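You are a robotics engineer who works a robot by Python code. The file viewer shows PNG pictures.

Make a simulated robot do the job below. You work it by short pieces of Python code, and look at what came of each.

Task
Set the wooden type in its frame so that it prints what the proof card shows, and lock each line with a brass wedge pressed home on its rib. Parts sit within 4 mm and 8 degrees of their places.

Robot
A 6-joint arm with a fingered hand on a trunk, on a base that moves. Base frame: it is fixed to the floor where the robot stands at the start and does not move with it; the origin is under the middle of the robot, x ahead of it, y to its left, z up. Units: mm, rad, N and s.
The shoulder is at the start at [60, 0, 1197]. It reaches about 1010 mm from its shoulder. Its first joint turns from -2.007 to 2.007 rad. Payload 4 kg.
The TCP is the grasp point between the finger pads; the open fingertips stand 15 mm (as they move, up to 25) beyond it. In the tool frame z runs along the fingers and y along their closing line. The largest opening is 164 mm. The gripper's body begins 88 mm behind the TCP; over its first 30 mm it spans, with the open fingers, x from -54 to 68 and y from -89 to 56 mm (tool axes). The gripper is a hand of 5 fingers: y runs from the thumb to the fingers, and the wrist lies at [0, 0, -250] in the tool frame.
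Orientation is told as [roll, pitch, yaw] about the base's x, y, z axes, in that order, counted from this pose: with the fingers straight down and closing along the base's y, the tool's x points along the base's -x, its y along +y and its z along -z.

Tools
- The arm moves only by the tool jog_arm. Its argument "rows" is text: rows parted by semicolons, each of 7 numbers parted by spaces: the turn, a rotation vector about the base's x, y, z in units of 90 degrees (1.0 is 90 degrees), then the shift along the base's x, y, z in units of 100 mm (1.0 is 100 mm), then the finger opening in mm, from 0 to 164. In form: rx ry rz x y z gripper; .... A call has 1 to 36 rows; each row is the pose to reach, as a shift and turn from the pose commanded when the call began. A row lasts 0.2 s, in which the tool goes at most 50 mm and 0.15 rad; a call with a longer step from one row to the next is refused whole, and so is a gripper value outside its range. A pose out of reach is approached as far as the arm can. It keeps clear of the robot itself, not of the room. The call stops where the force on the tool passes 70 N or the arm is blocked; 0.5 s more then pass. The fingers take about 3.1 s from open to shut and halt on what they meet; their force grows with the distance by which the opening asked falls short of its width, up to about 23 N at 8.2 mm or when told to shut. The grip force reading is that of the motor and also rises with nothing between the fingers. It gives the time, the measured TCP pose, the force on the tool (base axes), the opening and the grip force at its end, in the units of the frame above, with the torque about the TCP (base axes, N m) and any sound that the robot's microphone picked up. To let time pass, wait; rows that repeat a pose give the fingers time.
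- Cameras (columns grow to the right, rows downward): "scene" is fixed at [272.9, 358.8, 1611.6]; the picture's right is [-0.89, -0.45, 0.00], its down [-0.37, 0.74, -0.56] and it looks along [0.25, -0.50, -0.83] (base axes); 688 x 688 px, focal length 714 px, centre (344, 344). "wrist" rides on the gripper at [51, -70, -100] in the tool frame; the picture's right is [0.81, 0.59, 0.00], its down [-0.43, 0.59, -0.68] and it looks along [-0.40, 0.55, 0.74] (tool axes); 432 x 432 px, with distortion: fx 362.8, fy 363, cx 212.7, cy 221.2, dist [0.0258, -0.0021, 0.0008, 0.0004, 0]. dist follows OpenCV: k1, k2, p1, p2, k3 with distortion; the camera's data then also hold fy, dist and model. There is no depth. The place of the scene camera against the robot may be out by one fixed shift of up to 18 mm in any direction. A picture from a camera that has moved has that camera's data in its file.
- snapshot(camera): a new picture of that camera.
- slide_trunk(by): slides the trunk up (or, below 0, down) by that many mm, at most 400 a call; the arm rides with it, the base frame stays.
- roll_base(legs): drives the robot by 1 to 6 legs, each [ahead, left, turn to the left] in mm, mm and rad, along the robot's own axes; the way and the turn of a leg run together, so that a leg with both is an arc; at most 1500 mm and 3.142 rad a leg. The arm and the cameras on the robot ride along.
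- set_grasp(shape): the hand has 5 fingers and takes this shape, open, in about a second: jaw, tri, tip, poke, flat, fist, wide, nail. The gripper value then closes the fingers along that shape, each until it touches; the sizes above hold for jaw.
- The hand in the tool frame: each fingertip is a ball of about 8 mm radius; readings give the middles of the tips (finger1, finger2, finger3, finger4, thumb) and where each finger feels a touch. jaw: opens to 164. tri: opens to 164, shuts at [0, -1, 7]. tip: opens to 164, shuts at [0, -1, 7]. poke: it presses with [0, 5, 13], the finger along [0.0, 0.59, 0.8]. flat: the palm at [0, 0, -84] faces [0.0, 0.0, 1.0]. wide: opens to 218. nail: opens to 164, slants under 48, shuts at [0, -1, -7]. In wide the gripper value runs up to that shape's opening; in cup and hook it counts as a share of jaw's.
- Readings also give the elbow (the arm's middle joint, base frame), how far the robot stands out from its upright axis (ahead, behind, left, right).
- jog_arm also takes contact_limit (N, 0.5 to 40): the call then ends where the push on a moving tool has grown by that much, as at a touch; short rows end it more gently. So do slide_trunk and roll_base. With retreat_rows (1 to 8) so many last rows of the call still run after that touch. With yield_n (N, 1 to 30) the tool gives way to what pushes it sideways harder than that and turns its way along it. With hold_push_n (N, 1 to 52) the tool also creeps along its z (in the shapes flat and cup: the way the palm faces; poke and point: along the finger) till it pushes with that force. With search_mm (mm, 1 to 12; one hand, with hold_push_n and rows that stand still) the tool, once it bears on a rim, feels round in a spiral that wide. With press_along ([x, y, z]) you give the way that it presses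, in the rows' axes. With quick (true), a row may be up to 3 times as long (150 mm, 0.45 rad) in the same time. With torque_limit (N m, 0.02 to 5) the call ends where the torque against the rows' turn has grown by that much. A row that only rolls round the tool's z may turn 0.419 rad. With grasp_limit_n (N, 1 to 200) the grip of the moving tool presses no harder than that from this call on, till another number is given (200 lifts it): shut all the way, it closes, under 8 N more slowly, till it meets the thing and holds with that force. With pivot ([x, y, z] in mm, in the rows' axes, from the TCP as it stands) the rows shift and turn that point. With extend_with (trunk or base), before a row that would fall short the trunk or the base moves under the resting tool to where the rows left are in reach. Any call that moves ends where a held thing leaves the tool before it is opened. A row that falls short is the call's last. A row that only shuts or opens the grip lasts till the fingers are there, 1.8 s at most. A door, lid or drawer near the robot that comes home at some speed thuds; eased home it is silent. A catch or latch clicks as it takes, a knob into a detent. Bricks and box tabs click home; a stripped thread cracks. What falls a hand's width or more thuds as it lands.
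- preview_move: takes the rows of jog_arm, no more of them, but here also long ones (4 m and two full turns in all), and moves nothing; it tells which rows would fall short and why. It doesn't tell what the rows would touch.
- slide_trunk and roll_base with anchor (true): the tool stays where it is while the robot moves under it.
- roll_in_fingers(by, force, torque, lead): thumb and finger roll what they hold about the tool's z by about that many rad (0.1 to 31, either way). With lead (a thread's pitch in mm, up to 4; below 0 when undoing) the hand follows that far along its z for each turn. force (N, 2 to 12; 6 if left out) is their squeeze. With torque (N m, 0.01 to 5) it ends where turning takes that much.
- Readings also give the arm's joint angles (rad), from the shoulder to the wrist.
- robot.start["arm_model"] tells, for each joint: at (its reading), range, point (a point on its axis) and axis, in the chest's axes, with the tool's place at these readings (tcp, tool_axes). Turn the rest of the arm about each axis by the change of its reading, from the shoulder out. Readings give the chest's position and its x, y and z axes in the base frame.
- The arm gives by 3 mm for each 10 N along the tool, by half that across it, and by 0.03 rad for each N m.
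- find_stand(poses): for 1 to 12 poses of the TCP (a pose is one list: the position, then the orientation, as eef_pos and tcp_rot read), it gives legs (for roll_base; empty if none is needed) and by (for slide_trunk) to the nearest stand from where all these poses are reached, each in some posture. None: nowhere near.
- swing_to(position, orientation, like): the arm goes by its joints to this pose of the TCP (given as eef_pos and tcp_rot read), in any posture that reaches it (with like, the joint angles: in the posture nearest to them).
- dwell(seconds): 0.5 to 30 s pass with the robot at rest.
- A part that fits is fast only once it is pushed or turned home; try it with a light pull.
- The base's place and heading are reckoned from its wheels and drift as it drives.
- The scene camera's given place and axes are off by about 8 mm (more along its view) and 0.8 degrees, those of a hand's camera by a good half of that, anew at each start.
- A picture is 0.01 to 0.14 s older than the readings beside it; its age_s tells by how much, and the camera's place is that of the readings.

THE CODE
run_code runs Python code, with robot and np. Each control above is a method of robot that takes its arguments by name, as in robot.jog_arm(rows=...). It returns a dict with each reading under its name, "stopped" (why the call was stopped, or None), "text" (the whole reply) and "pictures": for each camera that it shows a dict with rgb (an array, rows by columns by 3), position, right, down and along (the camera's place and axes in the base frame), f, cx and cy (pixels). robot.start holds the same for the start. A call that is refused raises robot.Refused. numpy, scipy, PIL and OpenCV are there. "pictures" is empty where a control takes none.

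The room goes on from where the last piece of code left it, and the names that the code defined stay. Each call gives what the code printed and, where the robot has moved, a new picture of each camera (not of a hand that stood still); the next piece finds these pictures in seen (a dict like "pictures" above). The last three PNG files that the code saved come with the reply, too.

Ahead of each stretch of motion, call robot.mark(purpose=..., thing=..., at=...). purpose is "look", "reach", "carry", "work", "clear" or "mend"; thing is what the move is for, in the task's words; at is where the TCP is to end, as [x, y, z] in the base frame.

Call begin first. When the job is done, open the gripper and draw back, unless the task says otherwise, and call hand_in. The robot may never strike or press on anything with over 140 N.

Request:
begin()

```text
The code runs in /workdir/runs/start0.
t: 0.0
eef_pos: [303.1, -456.3, 1062.0]
tcp_rot: [0.0, 0.001, 0.0]
force: [0.5, 0.7, 1.0]
wrist_torque: [-0.01, -0.01, 0.03]
width: 163.9
gripper_force: 0.0
shape: jaw
fingertips: [[84.7, -28.6, 7.0], [53.6, 73.4, 7.0], [-52.5, 72.9, 6.5], [-85.0, -28.1, 6.8], [0.4, -90.7, 6.5]]
joint angles: [1.082, 0.363, 0.0, 1.815, 0.0, 0.963, -2.653]
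elbow: [134.0, -143.1, 1512.5]
trunk travel left (down, up): [-725.0, 265.0]
robot x, y, heading: [1.9, 0.6, -0.0]
stands out: [400.0, 308.0, 308.0, 555.0]
chest position: [1.0, -2.2, 1195.4]
chest axes: [[1.0, 0.0, -0.0005], [0.0, 1.0, 0.0007], [0.0005, -0.0007, 1.0]]
at 0 s; pictures: scene, wrist
```

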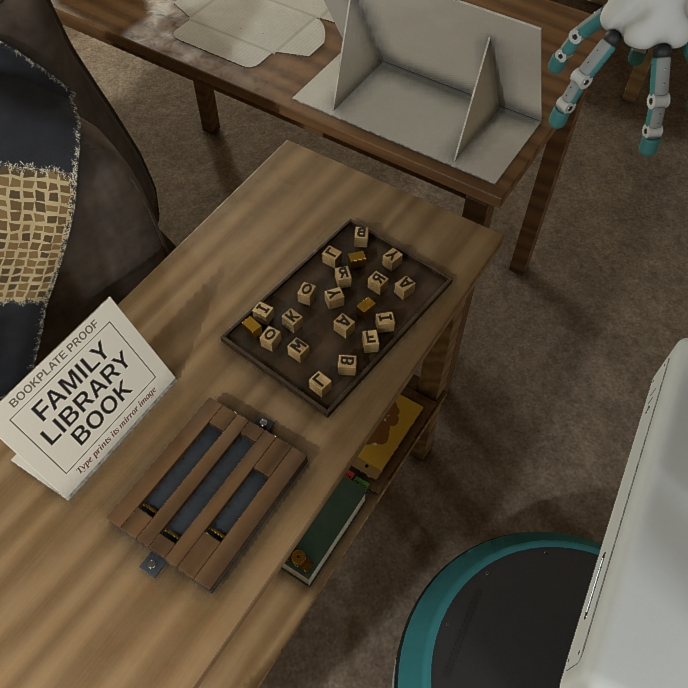

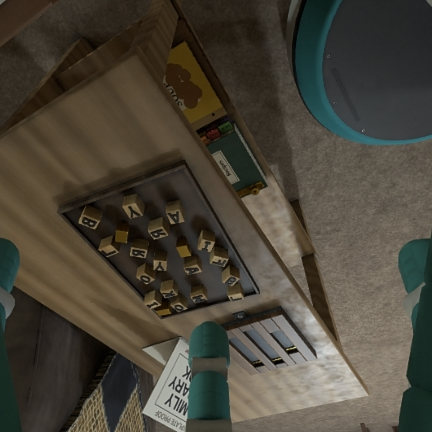

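```python
import cv2, json
from PIL import Image
s=robot.start
print({k:v for k,v in s.items() if k not in('pictures',)})
for k,p in s['pictures'].items():
    print(k,{a:b for a,b in p.items() if a!='rgb'})
sc=s['pictures']['scene']['rgb']
def crop(img,box,z,name):
    x0,y0,x1,y1=box
    c=cv2.resize(img[y0:y1,x0:x1],None,fx=z,fy=z,interpolation=cv2.INTER_CUBIC)
    Image.fromarray(c).save(name)
crop(sc,(210,205,470,425),4,'a.png')
crop(sc,(90,380,330,610),4,'b.png')
crop(s['pictures']['wrist']['rgb'],(40,140,340,400),4,'c.png')
```

```text
{'stopped': None, 'text': 't: 0.0\neef_pos: [303.1, -456.3, 1062.0]\ntcp_rot: [0.0, 0.001, 0.0]\nforce: [0.5, 0.7, 1.0]\nwrist_torque: [-0.01, -0.01, 0.03]\nwidth: 163.9\ngripper_force: 0.0\nshape: jaw\nfingertips: [[84.7, -28.6, 7.0], [53.6, 73.4, 7.0], [-52.5, 72.9, 6.5], [-85.0, -28.1, 6.8], [0.4, -90.7, 6.5]]\njoint angles: [1.082, 0.363, 0.0, 1.815, 0.0, 0.963, -2.653]\nelbow: [134.0, -143.1, 1512.5]\ntrunk travel left (down, up): [-725.0, 265.0]\nrobot x, y, heading: [1.9, 0.6, -0.0]\nstands out: [400.0, 308.0, 308.0, 555.0]\nchest position: [1.0, -2.2, 1195.4]\nchest axes: [[1.0, 0.0, -0.0005], [0.0, 1.0, 0.0007], [0.0005, -0.0007, 1.0]]', 't': 0.0, 'eef_pos': [303.1, -456.3, 1062.0], 'tcp_rot': [0.0, 0.001, 0.0], 'force': [0.5, 0.7, 1.0], 'wrist_torque': [-0.01, -0.01, 0.03], 'width': 163.9, 'gripper_force': 0.0, 'shape': 'jaw', 'fingertips': [[84.7, -28.6, 7.0], [53.6, 73.4, 7.0], [-52.5, 72.9, 6.5], [-85.0, -28.1, 6.8], [0.4, -90.7, 6.5]], 'joint angles': [1.082, 0.363, 0.0, 1.815, 0.0, 0.963, -2.653], 'elbow': [134.0, -143.1, 1512.5], 'trunk travel left (down, up)': [-725.0, 265.0], 'robot x, y, heading': [1.9, 0.6, -0.0], 'stands out': [400.0, 308.0, 308.0, 555.0], 'chest position': [1.0, -2.2, 1195.4], 'chest axes': [[1.0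, 0.0, -0.0005], [0.0, 1.0, 0.0007], [0.0005, -0.0007, 1.0]], 'arm_model': {'at': [1.08176, 0.36373, 0.0, 1.81497, 0.0, 0.96307, -2.65255], 'range': [[-1.95477, 1.95477], [-0.31416, 2.70526], [0.0, 0.0], [0.03491, 2.56563], [-2.86234, 2.86234], [-1.41372, 1.41372], [-3.00197, 3.00197]], 'point': [[59.4, 0.8, -99.6], [59.4, 0.9, 0.4], [77.0, -32.3, 99.3], [135.3, -141.8, 316.3], [195.7, -255.2, 274.6], [301.8, -454.5, 117.8], [301.8, -454.6, 47.8]], 'axis': [[0.0005, -0.0007, -1.0], [0.8828, 0.4698, 0.0001], [0.0, 0.0, 0.0], [0.8828, 0.4698, 0.0001], [0.386, -0.7251, -0.5703], [0.8827, 0.4699, 0.0001], [0.0005, -0.0008, -1.0]], 'slides': [False, False, False, False, False, False, False], 'tcp': [301.9, -454.7, -132.2], 'tool_axes': [[-1.0, -0.0001, -0.0005], [-0.0001, 1.0, -0.0008], [0.0005, -0.0008, -1.0]]}}
scene {'position': array([ 272.9,  358.8, 1611.6]), 'right': array([-0.8916, -0.4527,  0.    ]), 'down': array([-0.3748,  0.7382, -0.5609]), 'along': array([ 0.2539, -0.5001, -0.8279]), 'f': 714.4, 'cx': 344.0, 'cy': 344.0, 'age_s': 0.06}
wrist {'position': array([ 251.9, -526.6, 1164.6]), 'right': array([-8.096e-01,  5.870e-01, -1.000e-04]), 'down': array([0.4318, 0.5958, 0.6771]), 'along': array([ 0.3976,  0.5481, -0.7358]), 'f': 362.8, 'cx': 212.7, 'cy': 221.2, 'fy': 363.0, 'dist': array([ 0.0258, -0.0021,  0.0008,  0.0004,  0.    ]), 'model': 'radial', 'age_s': 0.038}
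at 0 s; pictures: a.png, b.png, c.png
```

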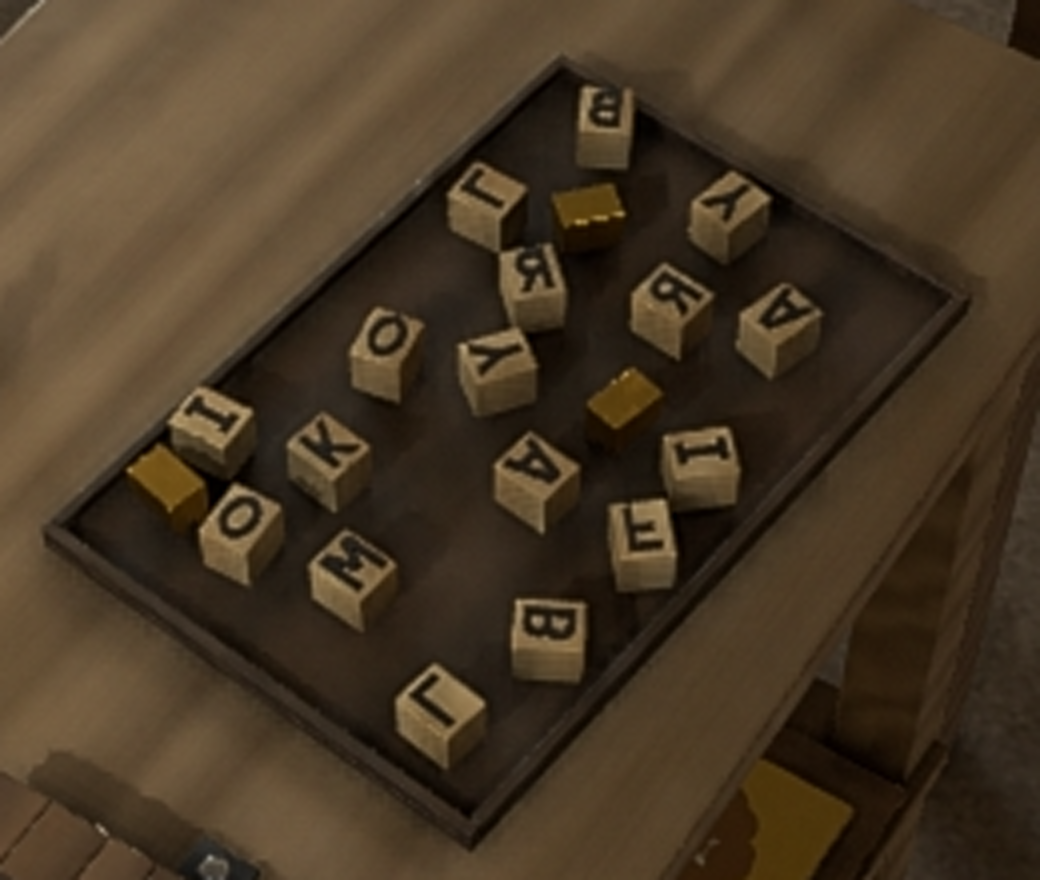

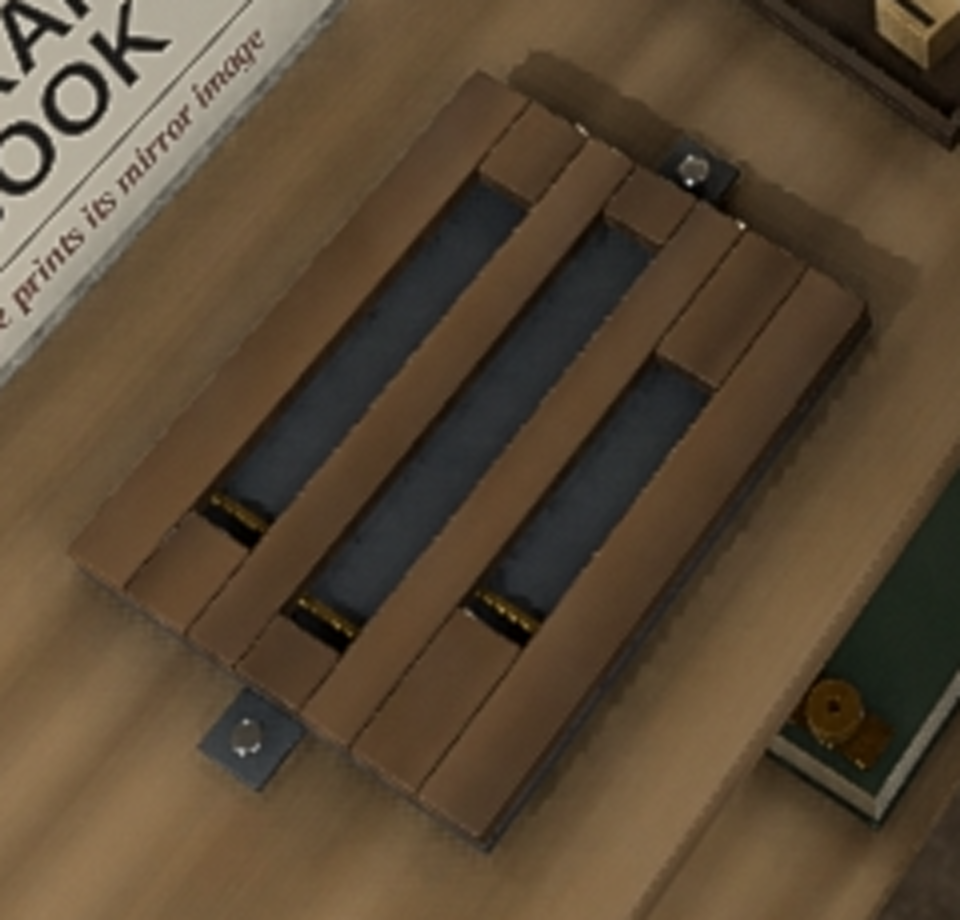

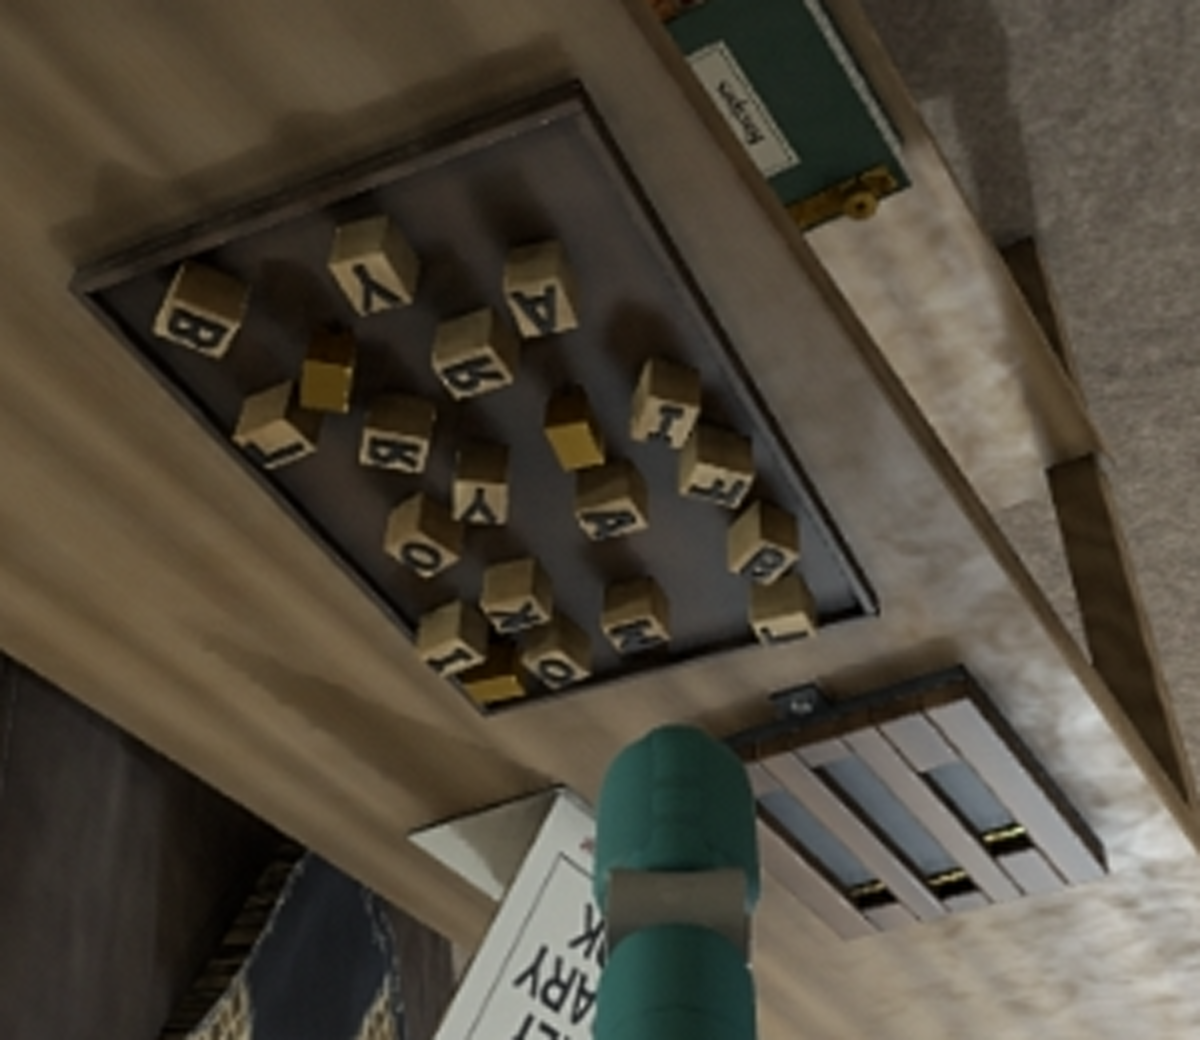

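```python
from scipy.spatial.transform import Rotation as Rot
from scipy.optimize import least_squares
def snap(cam,n=1):
    ims=[]
    for i in range(n):
        r=robot.snapshot(camera=cam)
        p=r['pictures'][cam]; ims.append(p['rgb'].astype(np.float32))
    p=dict(p); p['rgb']=np.clip(np.mean(ims,0)+0.5,0,255).astype(np.uint8); p['f32']=np.mean(ims,0)
    return p
def camR(p):
    R=np.array([p['right'],p['down'],p['along']],float)
    u,_,vt=np.linalg.svd(R); return u@vt
def camK(p): return np.array([[p['f'],0,p['cx']],[0,p.get('fy',p['f']),p['cy']],[0,0,1.]])
def proj(p,X):
    X=np.asarray(X,float); sh=X.shape[:-1]
    c=(X.reshape(-1,3)-p['position'])@camR(p).T
    x=c[:,0]/c[:,2]; y=c[:,1]/c[:,2]
    if 'dist' in p:
        k1,k2,p1,p2,k3=p['dist']; r2=x*x+y*y; g=1+k1*r2+k2*r2*r2
        x,y=x*g+2*p1*x*y+p2*(r2+2*x*x), y*g+p1*(r2+2*y*y)+2*p2*x*y
    return np.stack([x*p['f']+p['cx'],y*p.get('fy',p['f'])+p['cy']],-1).reshape(sh+(2,))
def ray(p,uv):
    uv=np.asarray(uv,float).reshape(-1,1,2)
    n=cv2.undistortPoints(uv,camK(p),np.array(p.get('dist',np.zeros(5)),float)).reshape(-1,2)
    d=np.c_[n,np.ones(len(n))]@camR(p)
    return d/np.linalg.norm(d,axis=1,keepdims=True)
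def onz(p,uv,z):
    d=ray(p,uv); t=(z-p['position'][2])/d[:,2]
    return p['position']+d*t[:,None]
def tri(obs):
    A=np.zeros((3,3));b=np.zeros(3)
    for p,uv in obs:
        d=ray(p,uv)[0];M=np.eye(3)-np.outer(d,d);A+=M;b+=M@p['position']
    X=np.linalg.solve(A,b)
    return X,[np.round(proj(p,X)-uv,1) for p,uv in obs]
S0=snap('scene',8); W0=snap('wrist',8)
def sa(u,v): return np.array([210+(u+.5)/4-.5,205+(v+.5)/4-.5])
def sb(u,v): return np.array([90+(u+.5)/4-.5,380+(v+.5)/4-.5])
def wc(u,v): return np.array([40+(u+.5)/4-.5,140+(v+.5)/4-.5])
np.set_printoptions(suppress=True,precision=2,linewidth=160)
for n,a,b in [('trayB',sa(560,57),wc(72,285)),('trayA',sa(968,297),wc(582,100)),('trayL',sa(473,830),wc(880,612)),('trayW',sa(45,530),wc(485,714)),
 ('B',sa(605,108),wc(195,332)),('Y',sa(727,200),wc(376,292)),('A',sa(783,308),wc(538,313)),('R',sa(673,290),wc(472,377)),('M',sa(355,562),wc(634,635)),('O',sa(240,516),wc(555,668)),('I',sa(700,450),wc(664,422)),
 ('wedge',sa(625,397),wc(580,448)),('bolt',sb(693,168),wc(800,706)),('fc1',sb(865,303),wc(972,697)),('fc2',sb(485,838),wc(1106,872)),('fc3',sb(70,550),wc(848,940)),('rib3',sb(507,612),wc(1003,835))]:
    print(n,*tri([(S0,a),(W0,b)]))
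crop(S0['rgb'],(0,280,200,510),4,'a.png')
```

```text
trayB [ 637.15 -377.33  764.29] [array([-0.4, -0.7]), array([ 0.8, -0.5])]
trayA [ 438.85 -332.22  766.34] [array([0.7, 0.6]), array([-0.9,  0.5])]
trayL [499.86 -41.56 770.01] [array([0.3, 0.3]), array([-0.3,  0.2])]
trayW [696.91 -82.62 768.15] [array([-0.9, -1.3]), array([ 1. , -0.7])]
B [ 601.35 -344.6   783.23] [array([-0.6, -0.9]), array([ 1. , -0.6])]
Y [ 536.95 -321.04  784.17] [array([-0.1, -0.1]), array([ 0.1, -0.1])]
A [ 496.18 -281.38  785.69] [array([-0.3, -0.3]), array([ 0.4, -0.2])]
R [ 536.41 -271.05  785.26] [array([-0.2, -0.3]), array([ 0.3, -0.2])]
M [ 583.72 -110.42  785.72] [array([-0.7, -0.9]), array([ 0.8, -0.5])]
O [ 629.63 -109.88  784.31] [array([-0.5, -0.7]), array([ 0.6, -0.4])]
I [ 495.65 -209.19  783.7 ] [array([0.1, 0.1]), array([-0.1,  0.1])]
wedge [ 529.72 -217.61  784.93] [array([0.1, 0.1]), array([-0.1,  0.1])]
bolt [573.17   7.42 764.65] [array([-0.3, -0.3]), array([ 0.3, -0.2])]
fc1 [493.68  30.43 778.3 ] [array([0.3, 0.3]), array([-0.2,  0.1])]
fc2 [513.96 225.27 776.33] [array([-1.6, -1.4]), array([ 1. , -0.5])]
fc3 [671.67 210.17 777.84] [array([-1. , -1.1]), array([ 0.6, -0.5])]
rib3 [545.19 165.23 771.53] [array([-1.1, -1. ]), array([ 0.7, -0.4])]
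at 0 s; pictures: a.png
```

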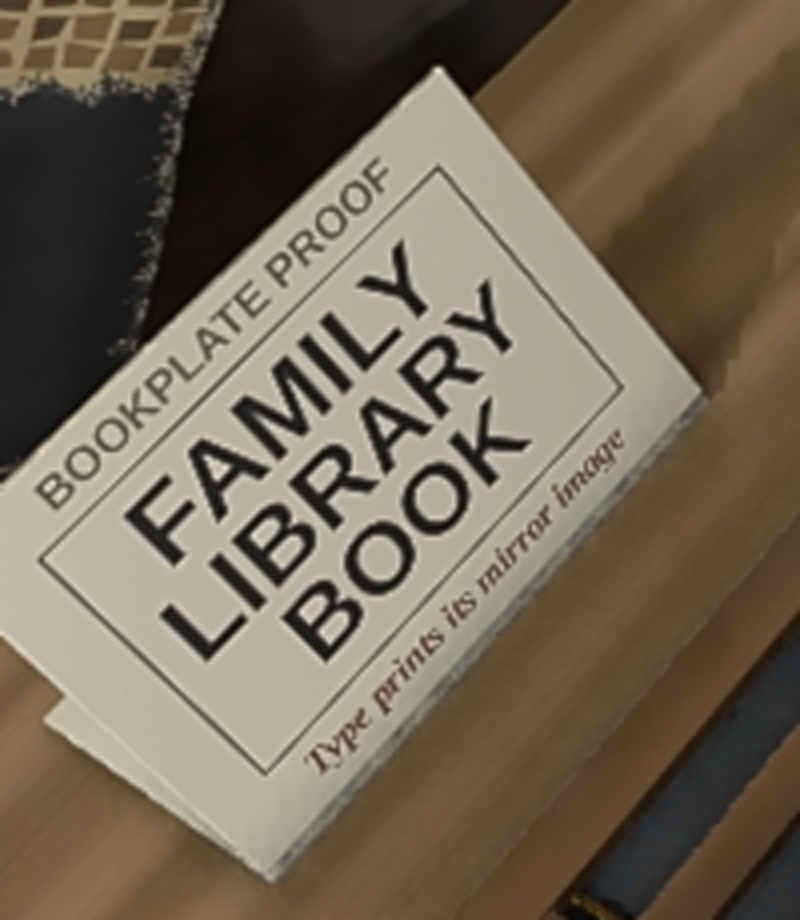

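```python
def ortho(p,z,xr,yr,res=0.25,grid=None,gain=1.0):
    # picture up = +x, picture right = -y
    xs=np.arange(xr[1],xr[0],-res); ys=np.arange(yr[1],yr[0],-res)
    Y,X=np.meshgrid(ys,xs)
    uv=proj(p,np.stack([X,Y,np.full_like(X,z)],-1)).astype(np.float32)
    src=p.get('f32',p['rgb'].astype(np.float32))
    im=cv2.remap(src,uv[...,0],uv[...,1],cv2.INTER_CUBIC)
    im=np.clip(im*gain,0,255).astype(np.uint8)
    if grid:
        for x in np.arange(np.ceil(xr[0]/grid)*grid,xr[1],grid):
            r=int(round((xr[1]-x)/res)); cv2.line(im,(0,r),(12,r),(0,255,255),1); cv2.putText(im,'%d'%x,(14,r+4),0,0.4,(0,255,255),1)
            for y in np.arange(np.ceil(yr[0]/grid)*grid,yr[1],grid):
                c=int(round((yr[1]-y)/res)); cv2.circle(im,(c,r),1,(0,255,255),-1)
        for y in np.arange(np.ceil(yr[0]/grid)*grid,yr[1],grid):
            c=int(round((yr[1]-y)/res)); cv2.line(im,(c,0),(c,12),(0,255,255),1); cv2.putText(im,'%d'%y,(c-12,24),0,0.4,(0,255,255),1)
    return im
def save(im,n): Image.fromarray(im).save(n)
save(ortho(S0,785,(430,700),(-390,-30),0.3,20,1.4),'a.png')
save(ortho(S0,777,(470,700),(-10,260),0.25,20,1.6),'b.png')
save(ortho(W0,785,(430,700),(-390,-30),0.3,20,1.4),'c.png')
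```

```text
at 0 s; pictures: a.png, b.png, c.png
```

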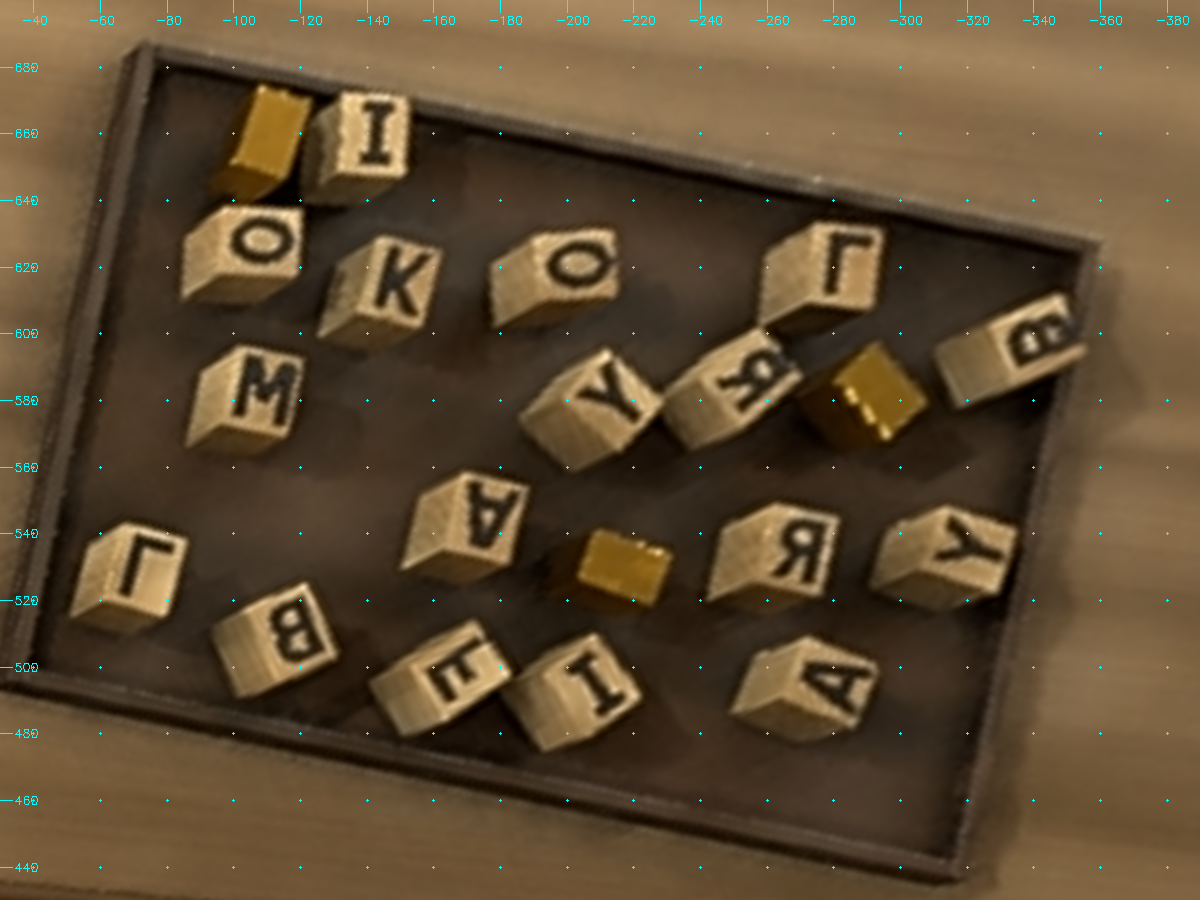

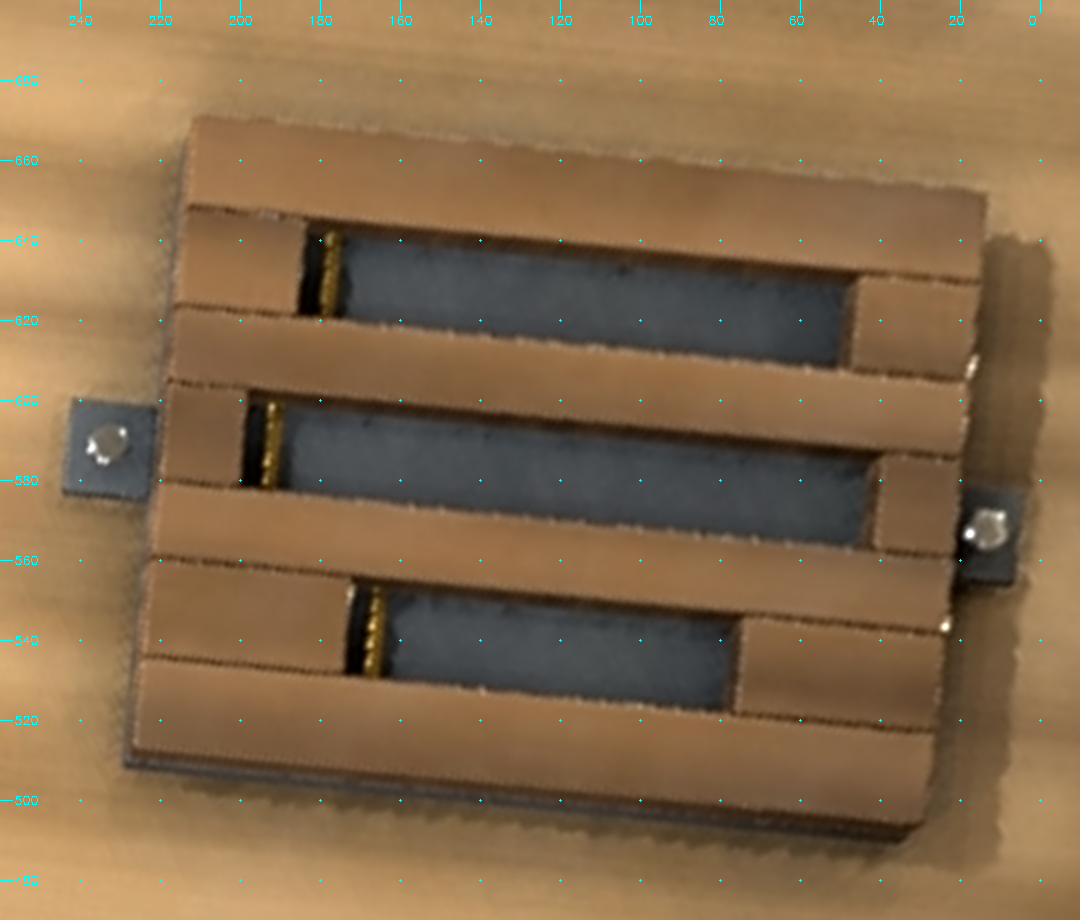

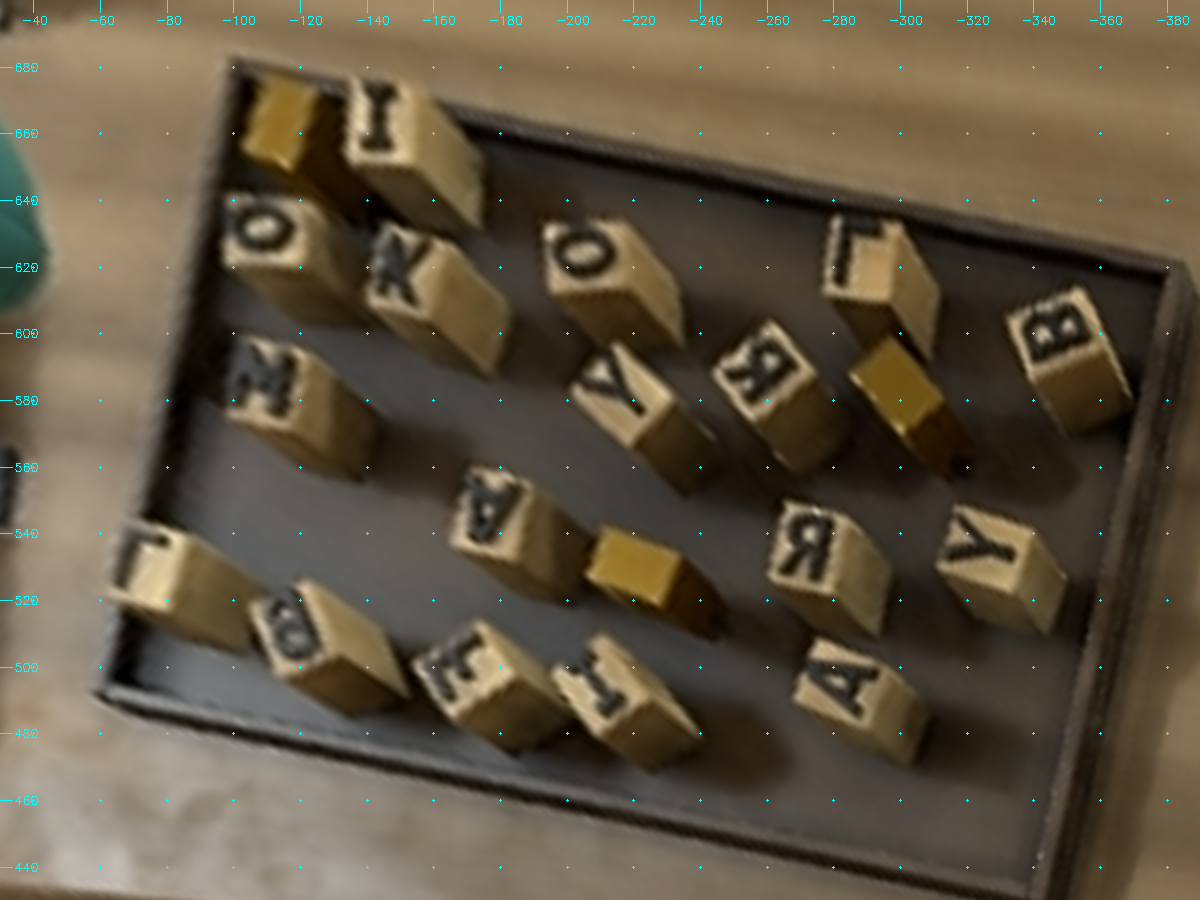

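```python
robot.mark(purpose="reach",thing="wooden type",at=[533,-74,790])
r=robot.set_grasp(shape='tip'); print(r['text'])
```

```text
t: 0.9
eef_pos: [303.1, -456.2, 1062.2]
tcp_rot: [0.002, 0.002, 0.0]
force: [-0.3, -0.7, 0.8]
wrist_torque: [-0.05, 0.02, 0.02]
width: 163.9
gripper_force: 0.0
shape: tip
fingertips: [[113.0, -37.2, -11.4], [53.6, 73.4, 7.0], [-52.5, 72.9, 6.5], [-113.4, -37.0, -11.0], [0.4, -90.7, 6.5]]
joint angles: [1.082, 0.363, 0.0, 1.813, 0.0, 0.965, -2.653]
elbow: [134.0, -143.1, 1512.5]
trunk travel left (down, up): [-725.0, 265.0]
robot x, y, heading: [1.9, 0.6, -0.0]
stands out: [429.0, 308.0, 308.0, 555.0]
chest position: [1.0, -2.2, 1195.4]
chest axes: [[1.0, 0.0, -0.0005], [0.0, 1.0, 0.0007], [0.0005, -0.0007, 1.0]]
at 1 s; pictures: scene, wrist
```

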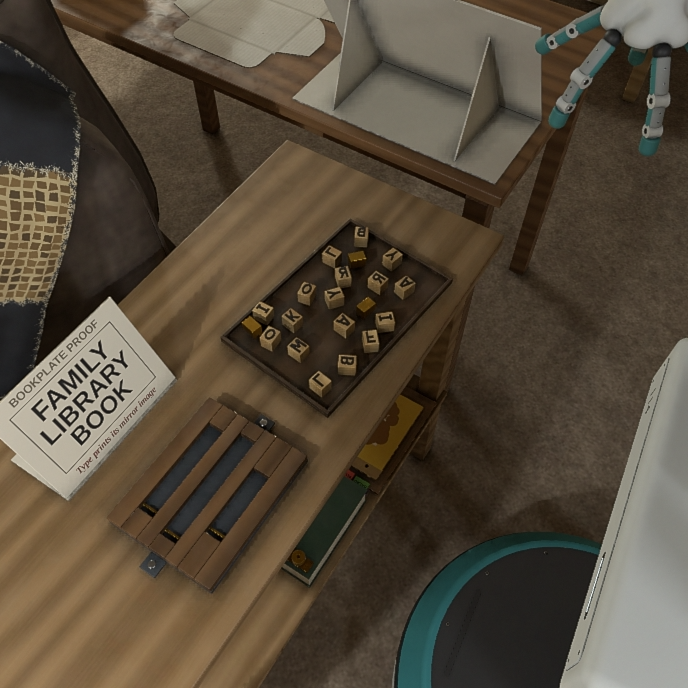

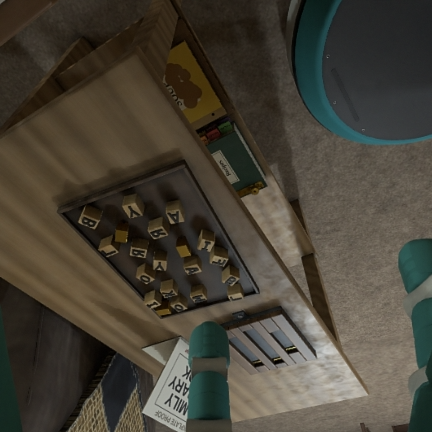

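```python
from scipy.interpolate import PchipInterpolator
R0=np.diag([-1.,1,-1])
def toolR(rpy): return Rot.from_euler('xyz',rpy).as_matrix()@R0
class St: pass
st=St(); st.pos=np.array([303.1,-456.3,1062.0]); st.yaw=0.0; st.grip=164.; st.last=r
LOG=[]
def send(P,YW,G,show=True,**kw):
    rows=[]
    for p,y,g in zip(P,YW,G):
        d=(np.array(p)-st.pos)/100
        rows.append("0 0 %.5f %.4f %.4f %.4f %.2f"%((y-st.yaw)/90,d[0],d[1],d[2],g))
    r=robot.jog_arm(rows='; '.join(rows),**kw)
    st.last=r; LOG.append(r)
    if r['stopped']:
        st.pos=np.array(r['eef_pos'],float)
        ym=np.degrees(r['tcp_rot'][2]); st.yaw=ym+360*np.round((YW[-1]-ym)/360)
    else:
        st.pos=np.array(P[-1],float); st.yaw=YW[-1]
    st.grip=G[-1]
    if show: brief(r)
    return r
def brief(r):
    print('t',r['t'],'pos',r['eef_pos'],'rot',np.round(np.degrees(r['tcp_rot']),2).tolist(),'F',r['force'],'w',r['width'],'gf',r['gripper_force'],'stop',r['stopped'])
    extra=[l for l in r['text'].split('\n') if not l.startswith(('t:','eef_pos','tcp_rot','force:','wrist_torque','width','gripper_force','shape','joint angles','elbow','trunk travel','robot x','stands out','chest'))]
    print('   ',' | '.join(extra))
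def ease(n):
    t=np.arange(1,n+1)/n
    return 0.5*(t*t*(3-2*t))+0.5*t
def line(pos,yaw,grip,vmax=45,wmax=8.3,nmin=2,**kw):
    pos=np.array(pos,float)
    n=int(max(nmin,np.ceil(1.25*np.linalg.norm(pos-st.pos)/vmax),np.ceil(1.25*abs(yaw-st.yaw)/wmax)))
    s=ease(n)
    return send([st.pos+(pos-st.pos)*a for a in s],[st.yaw+(yaw-st.yaw)*a for a in s],[st.grip+(grip-st.grip)*a for a in s],**kw)
robot.mark(purpose="reach",thing="wooden type",at=[480,-290,900])
r=line([480,-290,900],10,130)
print(r['text'])
W1=snap('wrist',8); W1['r']=r
S1=snap('scene',8)
save(ortho(W1,785,(430,700),(-390,-30),0.3,20,1.4),'a.png')
```

```text
t 3.7 pos [481.1, -288.1, 901.8] rot [0.11, 0.34, 9.74] F [-0.5, 0.7, 0.5] w 128.5 gf 0.1 stop None
    fingertips: [[113.0, -37.2, -11.4], [43.1, 59.5, 7.9], [-43.3, 59.0, 6.9], [-113.4, -37.0, -11.0], [-0.2, -73.0, 6.1]] | joints allow a turn about the tool's z of: [5.236, -0.524]
t: 3.7
eef_pos: [481.1, -288.1, 901.8]
tcp_rot: [0.002, 0.006, 0.17]
force: [-0.5, 0.7, 0.5]
wrist_torque: [0.01, -0.03, -0.01]
width: 128.5
gripper_force: 0.1
shape: tip
fingertips: [[113.0, -37.2, -11.4], [43.1, 59.5, 7.9], [-43.3, 59.0, 6.9], [-113.4, -37.0, -11.0], [-0.2, -73.0, 6.1]]
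joint angles: [0.6, 0.637, 0.0, 1.878, -0.003, 0.628, -2.339]
elbow: [258.4, -136.2, 1456.7]
joints allow a turn about the tool's z of: [5.236, -0.524]
trunk travel left (down, up): [-725.0, 265.0]
robot x, y, heading: [1.9, 0.6, -0.0]
stands out: [611.0, 308.0, 308.0, 393.0]
chest position: [1.8, -0.1, 1196.7]
chest axes: [[1.0, 0.0, -0.0013], [0.0, 1.0, 0.0003], [0.0013, -0.0003, 1.0]]
at 4 s; pictures: scene, wrist, a.png
```

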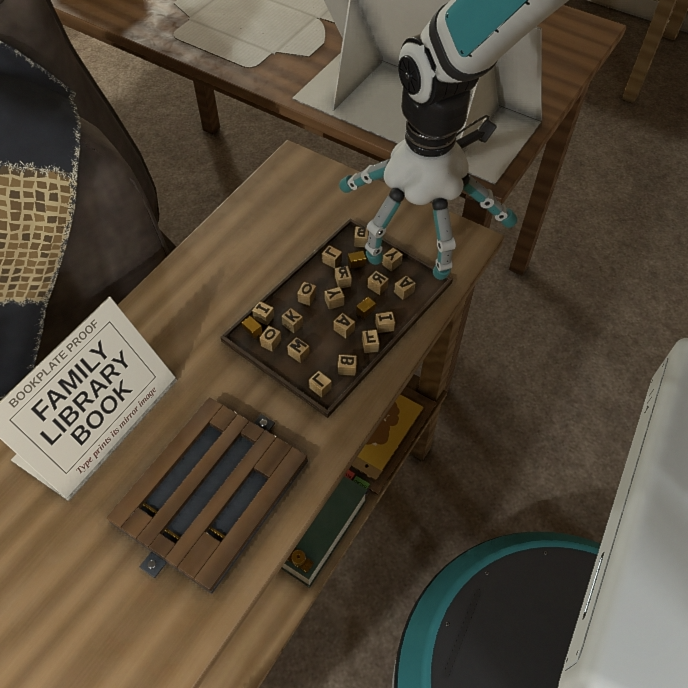

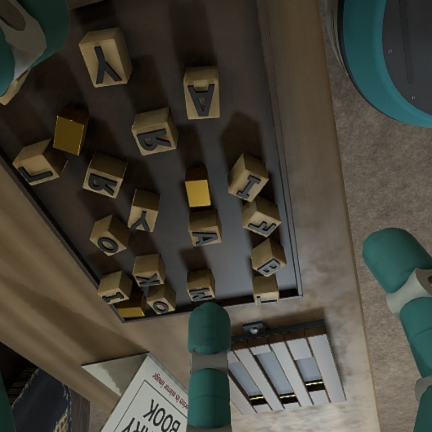

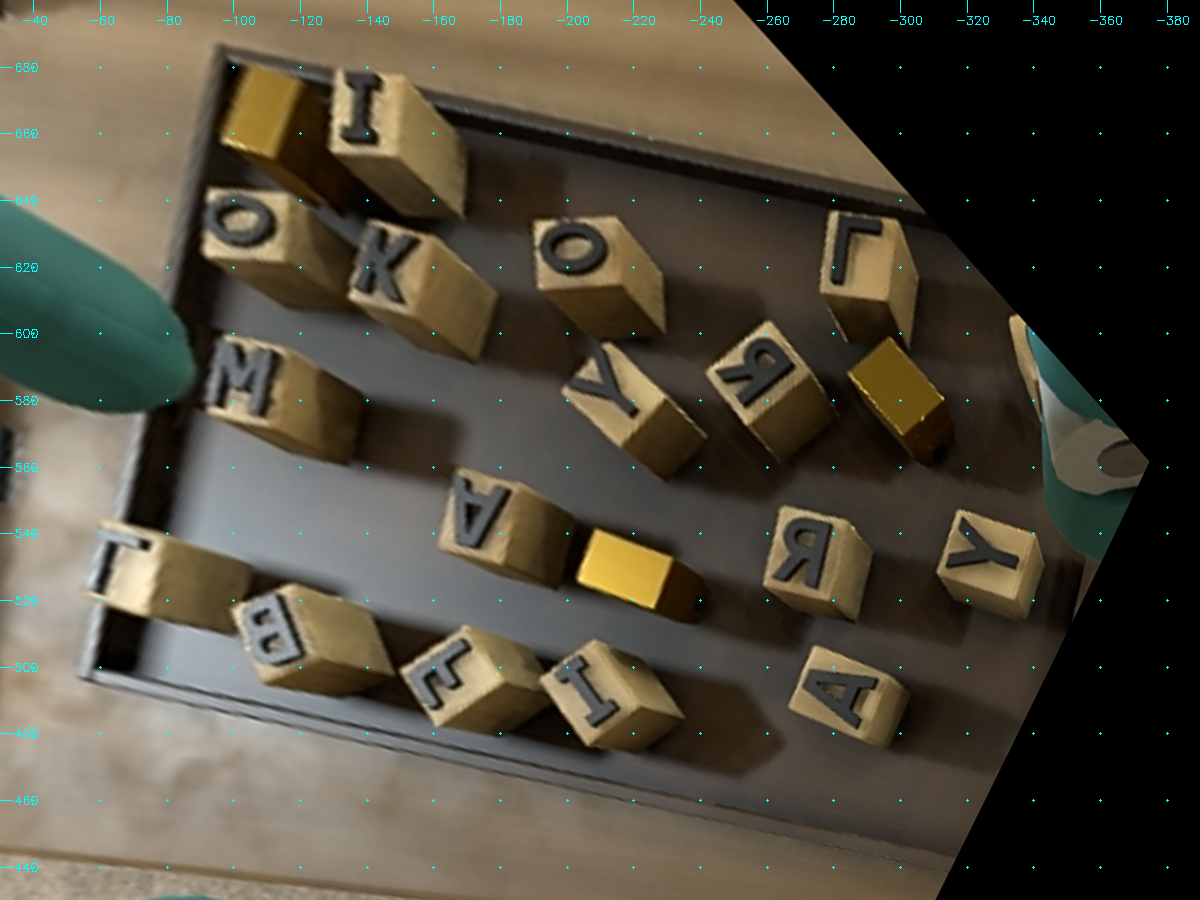

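```python
W0['r']=robot.start
def camtool(p,r):
    R=toolR(r['tcp_rot']); return (p['position']-np.array(r['eef_pos']))@R, camR(p)@R
for p in (W0,W1): 
    a,b=camtool(p,p['r']); print(a,np.round(b,4).tolist())
rr=robot.snapshot(camera='wrist'); print(rr['text'], rr.keys())
crop(W1['rgb'],(0,0,432,432),2.6,'a.png')
crop(np.clip(W1['f32']*1.5,0,255).astype(np.uint8),(210,310,360,420),8,'b.png')
crop(S1['rgb'],(330,110,530,300),5,'c.png')
```

```text
[  51.3   -70.3  -102.55] [[0.8096, 0.587, 0.001], [-0.4312, 0.5958, -0.6776], [-0.3983, 0.5481, 0.7354]]
[  50.35  -70.91 -100.74] [[0.8095, 0.5871, 0.0018], [-0.43, 0.595, -0.679], [-0.3997, 0.5489, 0.7341]]
taken dict_keys(['stopped', 'text', 'taken', 'pictures'])
at 4 s; pictures: a.png, b.png, c.png
```

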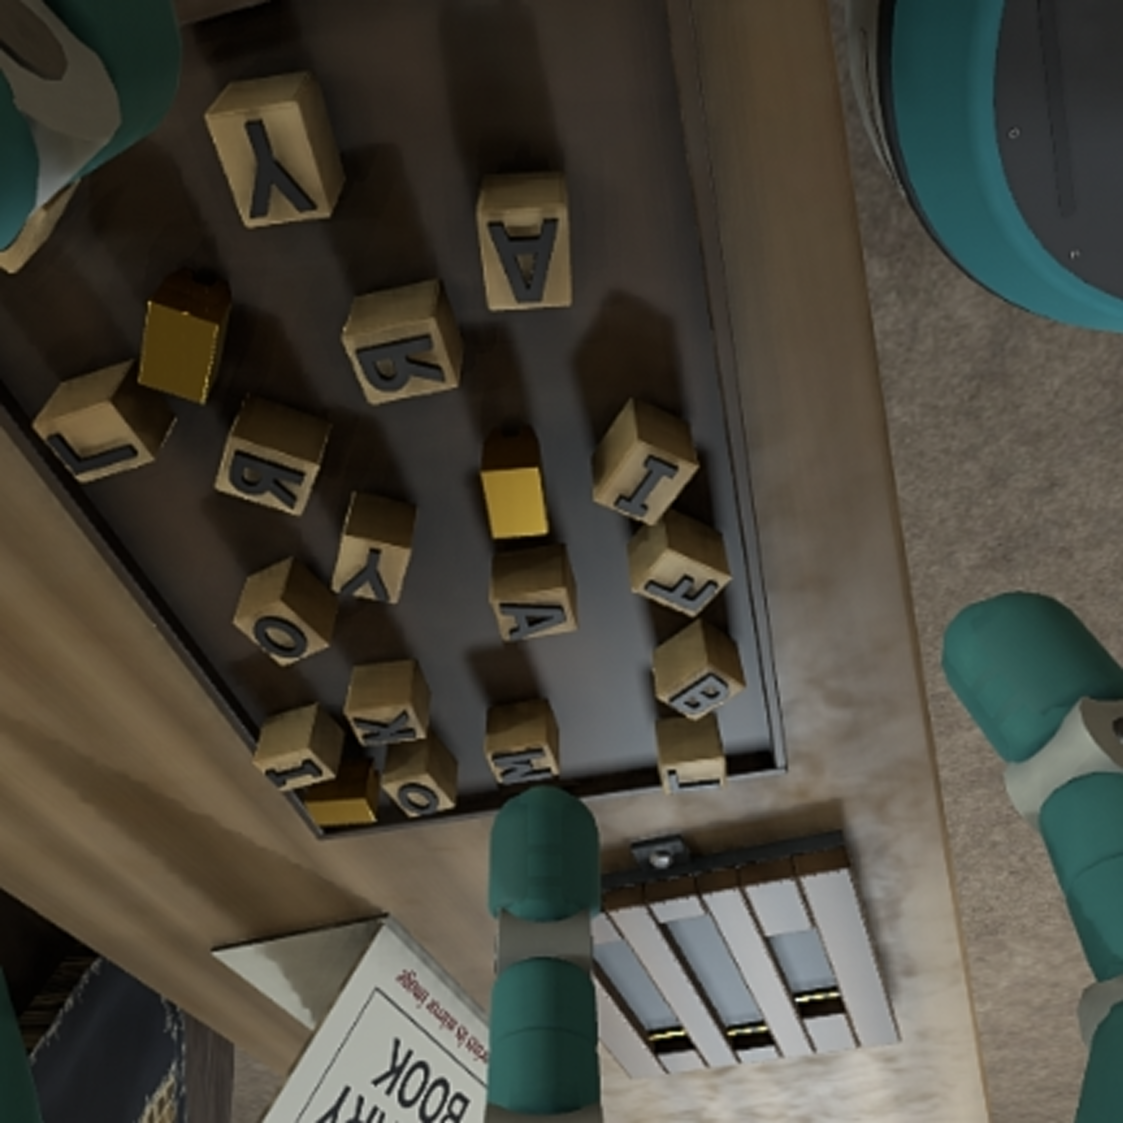

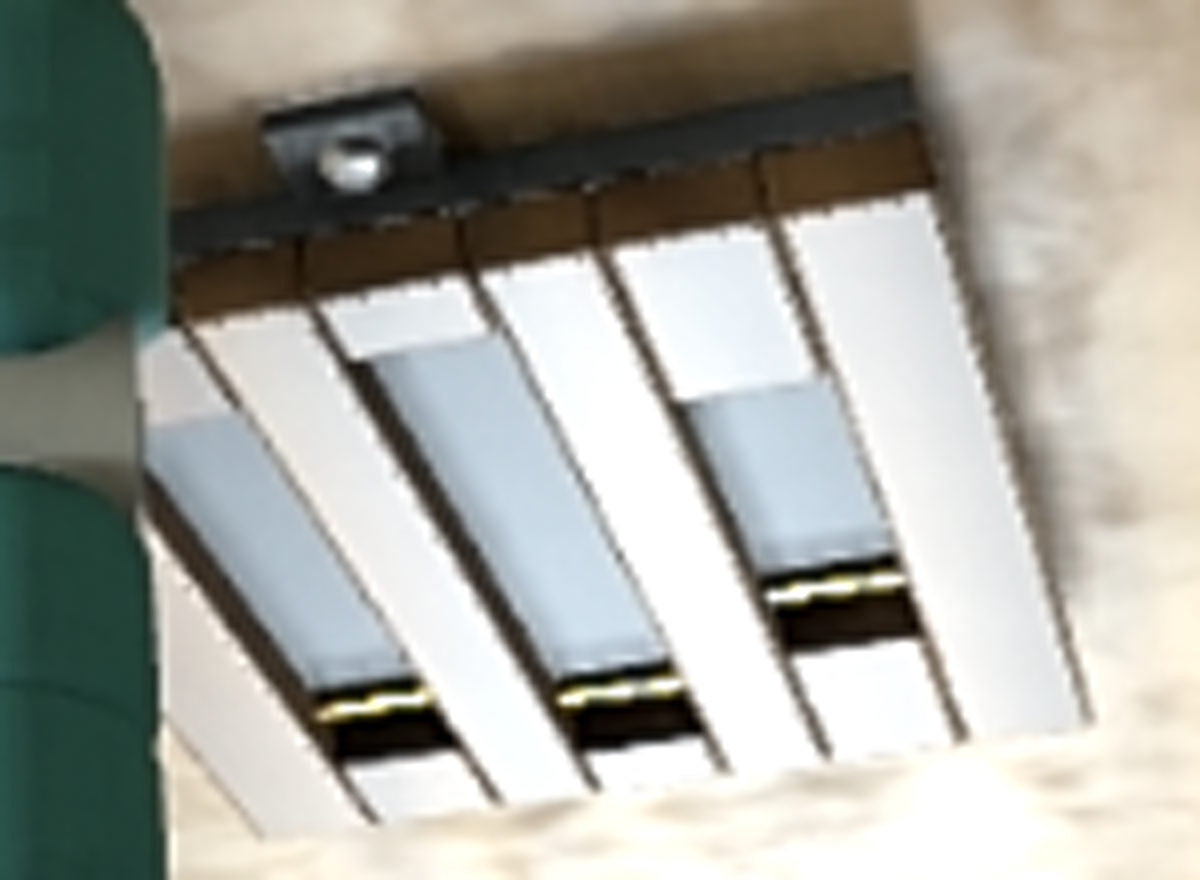

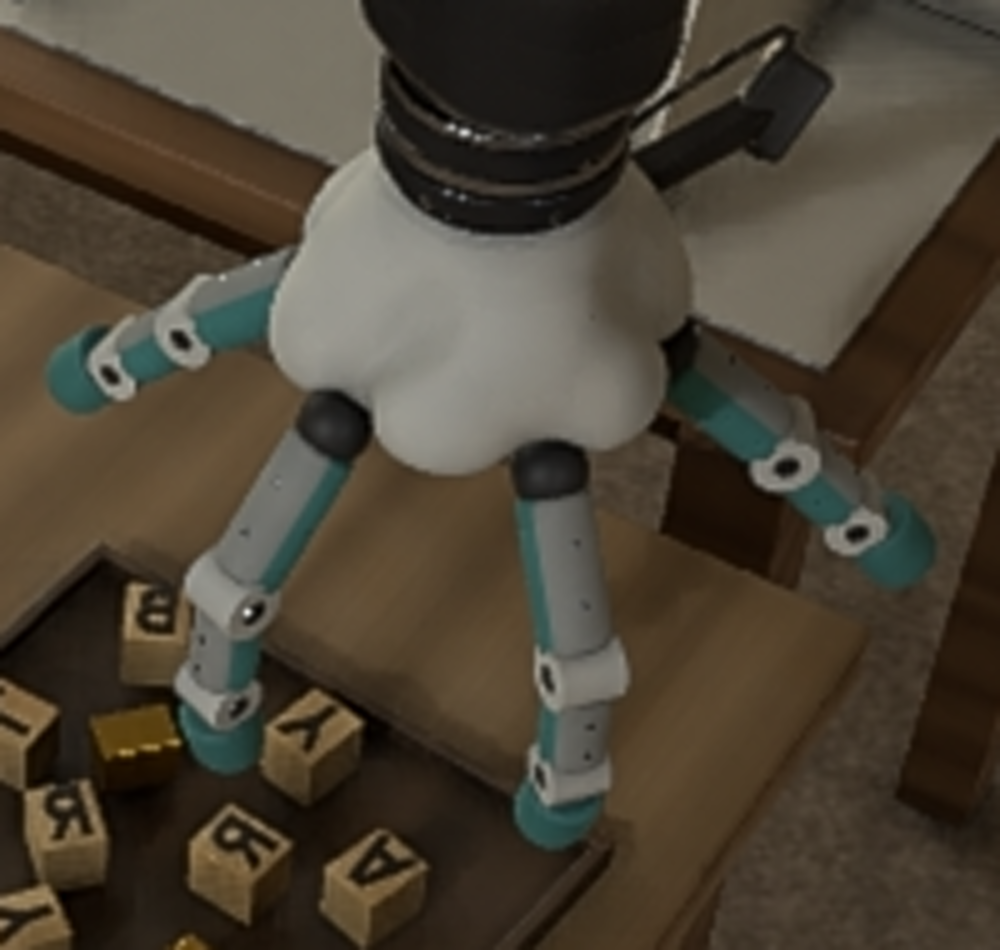

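```python
from scipy.ndimage import map_coordinates, gaussian_filter, gaussian_filter1d
OB={'W1':(661,-112,-14),'I1':(661,-143,0),'O1':(630,-108,-90),'K':(618,-150,168),'O2':(622,-204,-83),'L1':(623,-287,177),'B1':(602,-343,115),
'M':(585,-109,-12),'Y1':(582,-214,42),'R1':(588,-258,-45),'W2':(582,-297,38),'A1':(546,-176,166),'W3':(530,-217,-105),'R2':(535,-271,-10),'Y2':(535,-323,-108),
'A2':(494,-281,69),'L2':(531,-72,163),'B2':(511,-118,23),'F':(499,-167,125),'I2':(497,-208,30)}
OB={k:np.array(v,float) for k,v in OB.items()}
G=dict(w=20.,d=23.,zt=785.,zb=762.,ww=15.,wd=23.,wzt=785.)
def rz(a):
    a=np.radians(a);c,s=np.cos(a),np.sin(a);return np.array([[c,-s,0],[s,c,0],[0,0,1]])
def boxof(n,o=None,g=None):
    o=OB[n] if o is None else o; g=G if g is None else g
    if n[0]=='W': return (o[0],o[1],o[2],g['wd'],g['ww'],g['zb'],g['wzt'])
    return (o[0],o[1],o[2],g['d'],g['w'],g['zb'],g['zt'])
SG=np.array([[1,1],[-1,1],[-1,-1],[1,-1]])
def corners(b):
    x,y,th,d,w,z0,z1=b
    xy=(np.c_[SG*[d/2,w/2],np.zeros(4)]@rz(th).T)[:,:2]+[x,y]
    return np.r_[np.c_[xy,np.full(4,z1)],np.c_[xy,np.full(4,z0)]]
EDG=[(0,1),(1,2),(2,3),(3,0),(0,4),(1,5),(2,6),(3,7),(4,5),(5,6),(6,7),(7,4)]
def occl(C,X,boxes,shr=0.15):
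    hid=np.zeros(len(X),bool)
    for x,y,th,d,w,z0,z1 in boxes:
        R=rz(th); c=np.array([x,y,(z0+z1)/2]); h=np.array([d,w,z1-z0])/2-shr
        o=(C-c)@R; D=(X-C)@R
        D=np.where(abs(D)<1e-9,1e-9,D)
        t1=(-h-o)/D;t2=(h-o)/D
        tn=np.minimum(t1,t2).max(1);tf=np.maximum(t1,t2).min(1)
        hid|=(tn<tf)&(tn<1)&(tf>0)
    return hid
CAL=dict(w=np.zeros(6),s=np.zeros(6))
def cor(p,cal=None,dv=None):
    cal=CAL if cal is None else cal
    q=dict(p); R=camR(p); c=cal['w' if 'dist' in p else 's'].copy()
    dv=p.get('dv') if dv is None else dv
    if dv is not None: c=c+dv
    q['position']=p['position']+c[:3]@R
    R2=Rot.from_rotvec(c[3:]/1000).as_matrix()@R
    q['right'],q['down'],q['along']=R2
    return q
def draw(p,boxes,z=3,box=None,gain=1.4,extra=None):
    q=cor(p); H=p['rgb'].shape[0]
    x0,y0,x1,y1=box or (0,0,H,H)
    im=cv2.resize(np.clip(p['f32'][y0:y1,x0:x1]*gain,0,255).astype(np.uint8),None,fx=z,fy=z,interpolation=cv2.INTER_CUBIC)
    for b in boxes:
        c=corners(b)
        for i,j in EDG:
            X=c[i]+np.linspace(0,1,max(8,int(np.linalg.norm(c[i]-c[j])/2)))[:,None]*(c[j]-c[i])
            X=X[~occl(q['position'],X,boxes)]
            X=X[(X-q['position'])@q['along']>20]
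            if len(X)==0: continue
            for u in (proj(q,X)-[x0,y0]+.5)*z-.5:
                if abs(u).max()<5000: cv2.circle(im,(int(round(u[0]*8)),int(round(u[1]*8))),7,(0,255,0),-1,cv2.LINE_AA,3)
    return im
bx=[boxof(n) for n in OB]
save(draw(W1,bx,3.4,(0,10,310,330)),'a.png')
save(draw(S0,bx,5,(230,215,430,410)),'b.png')
```

```text
at 4 s; pictures: a.png, b.png
```

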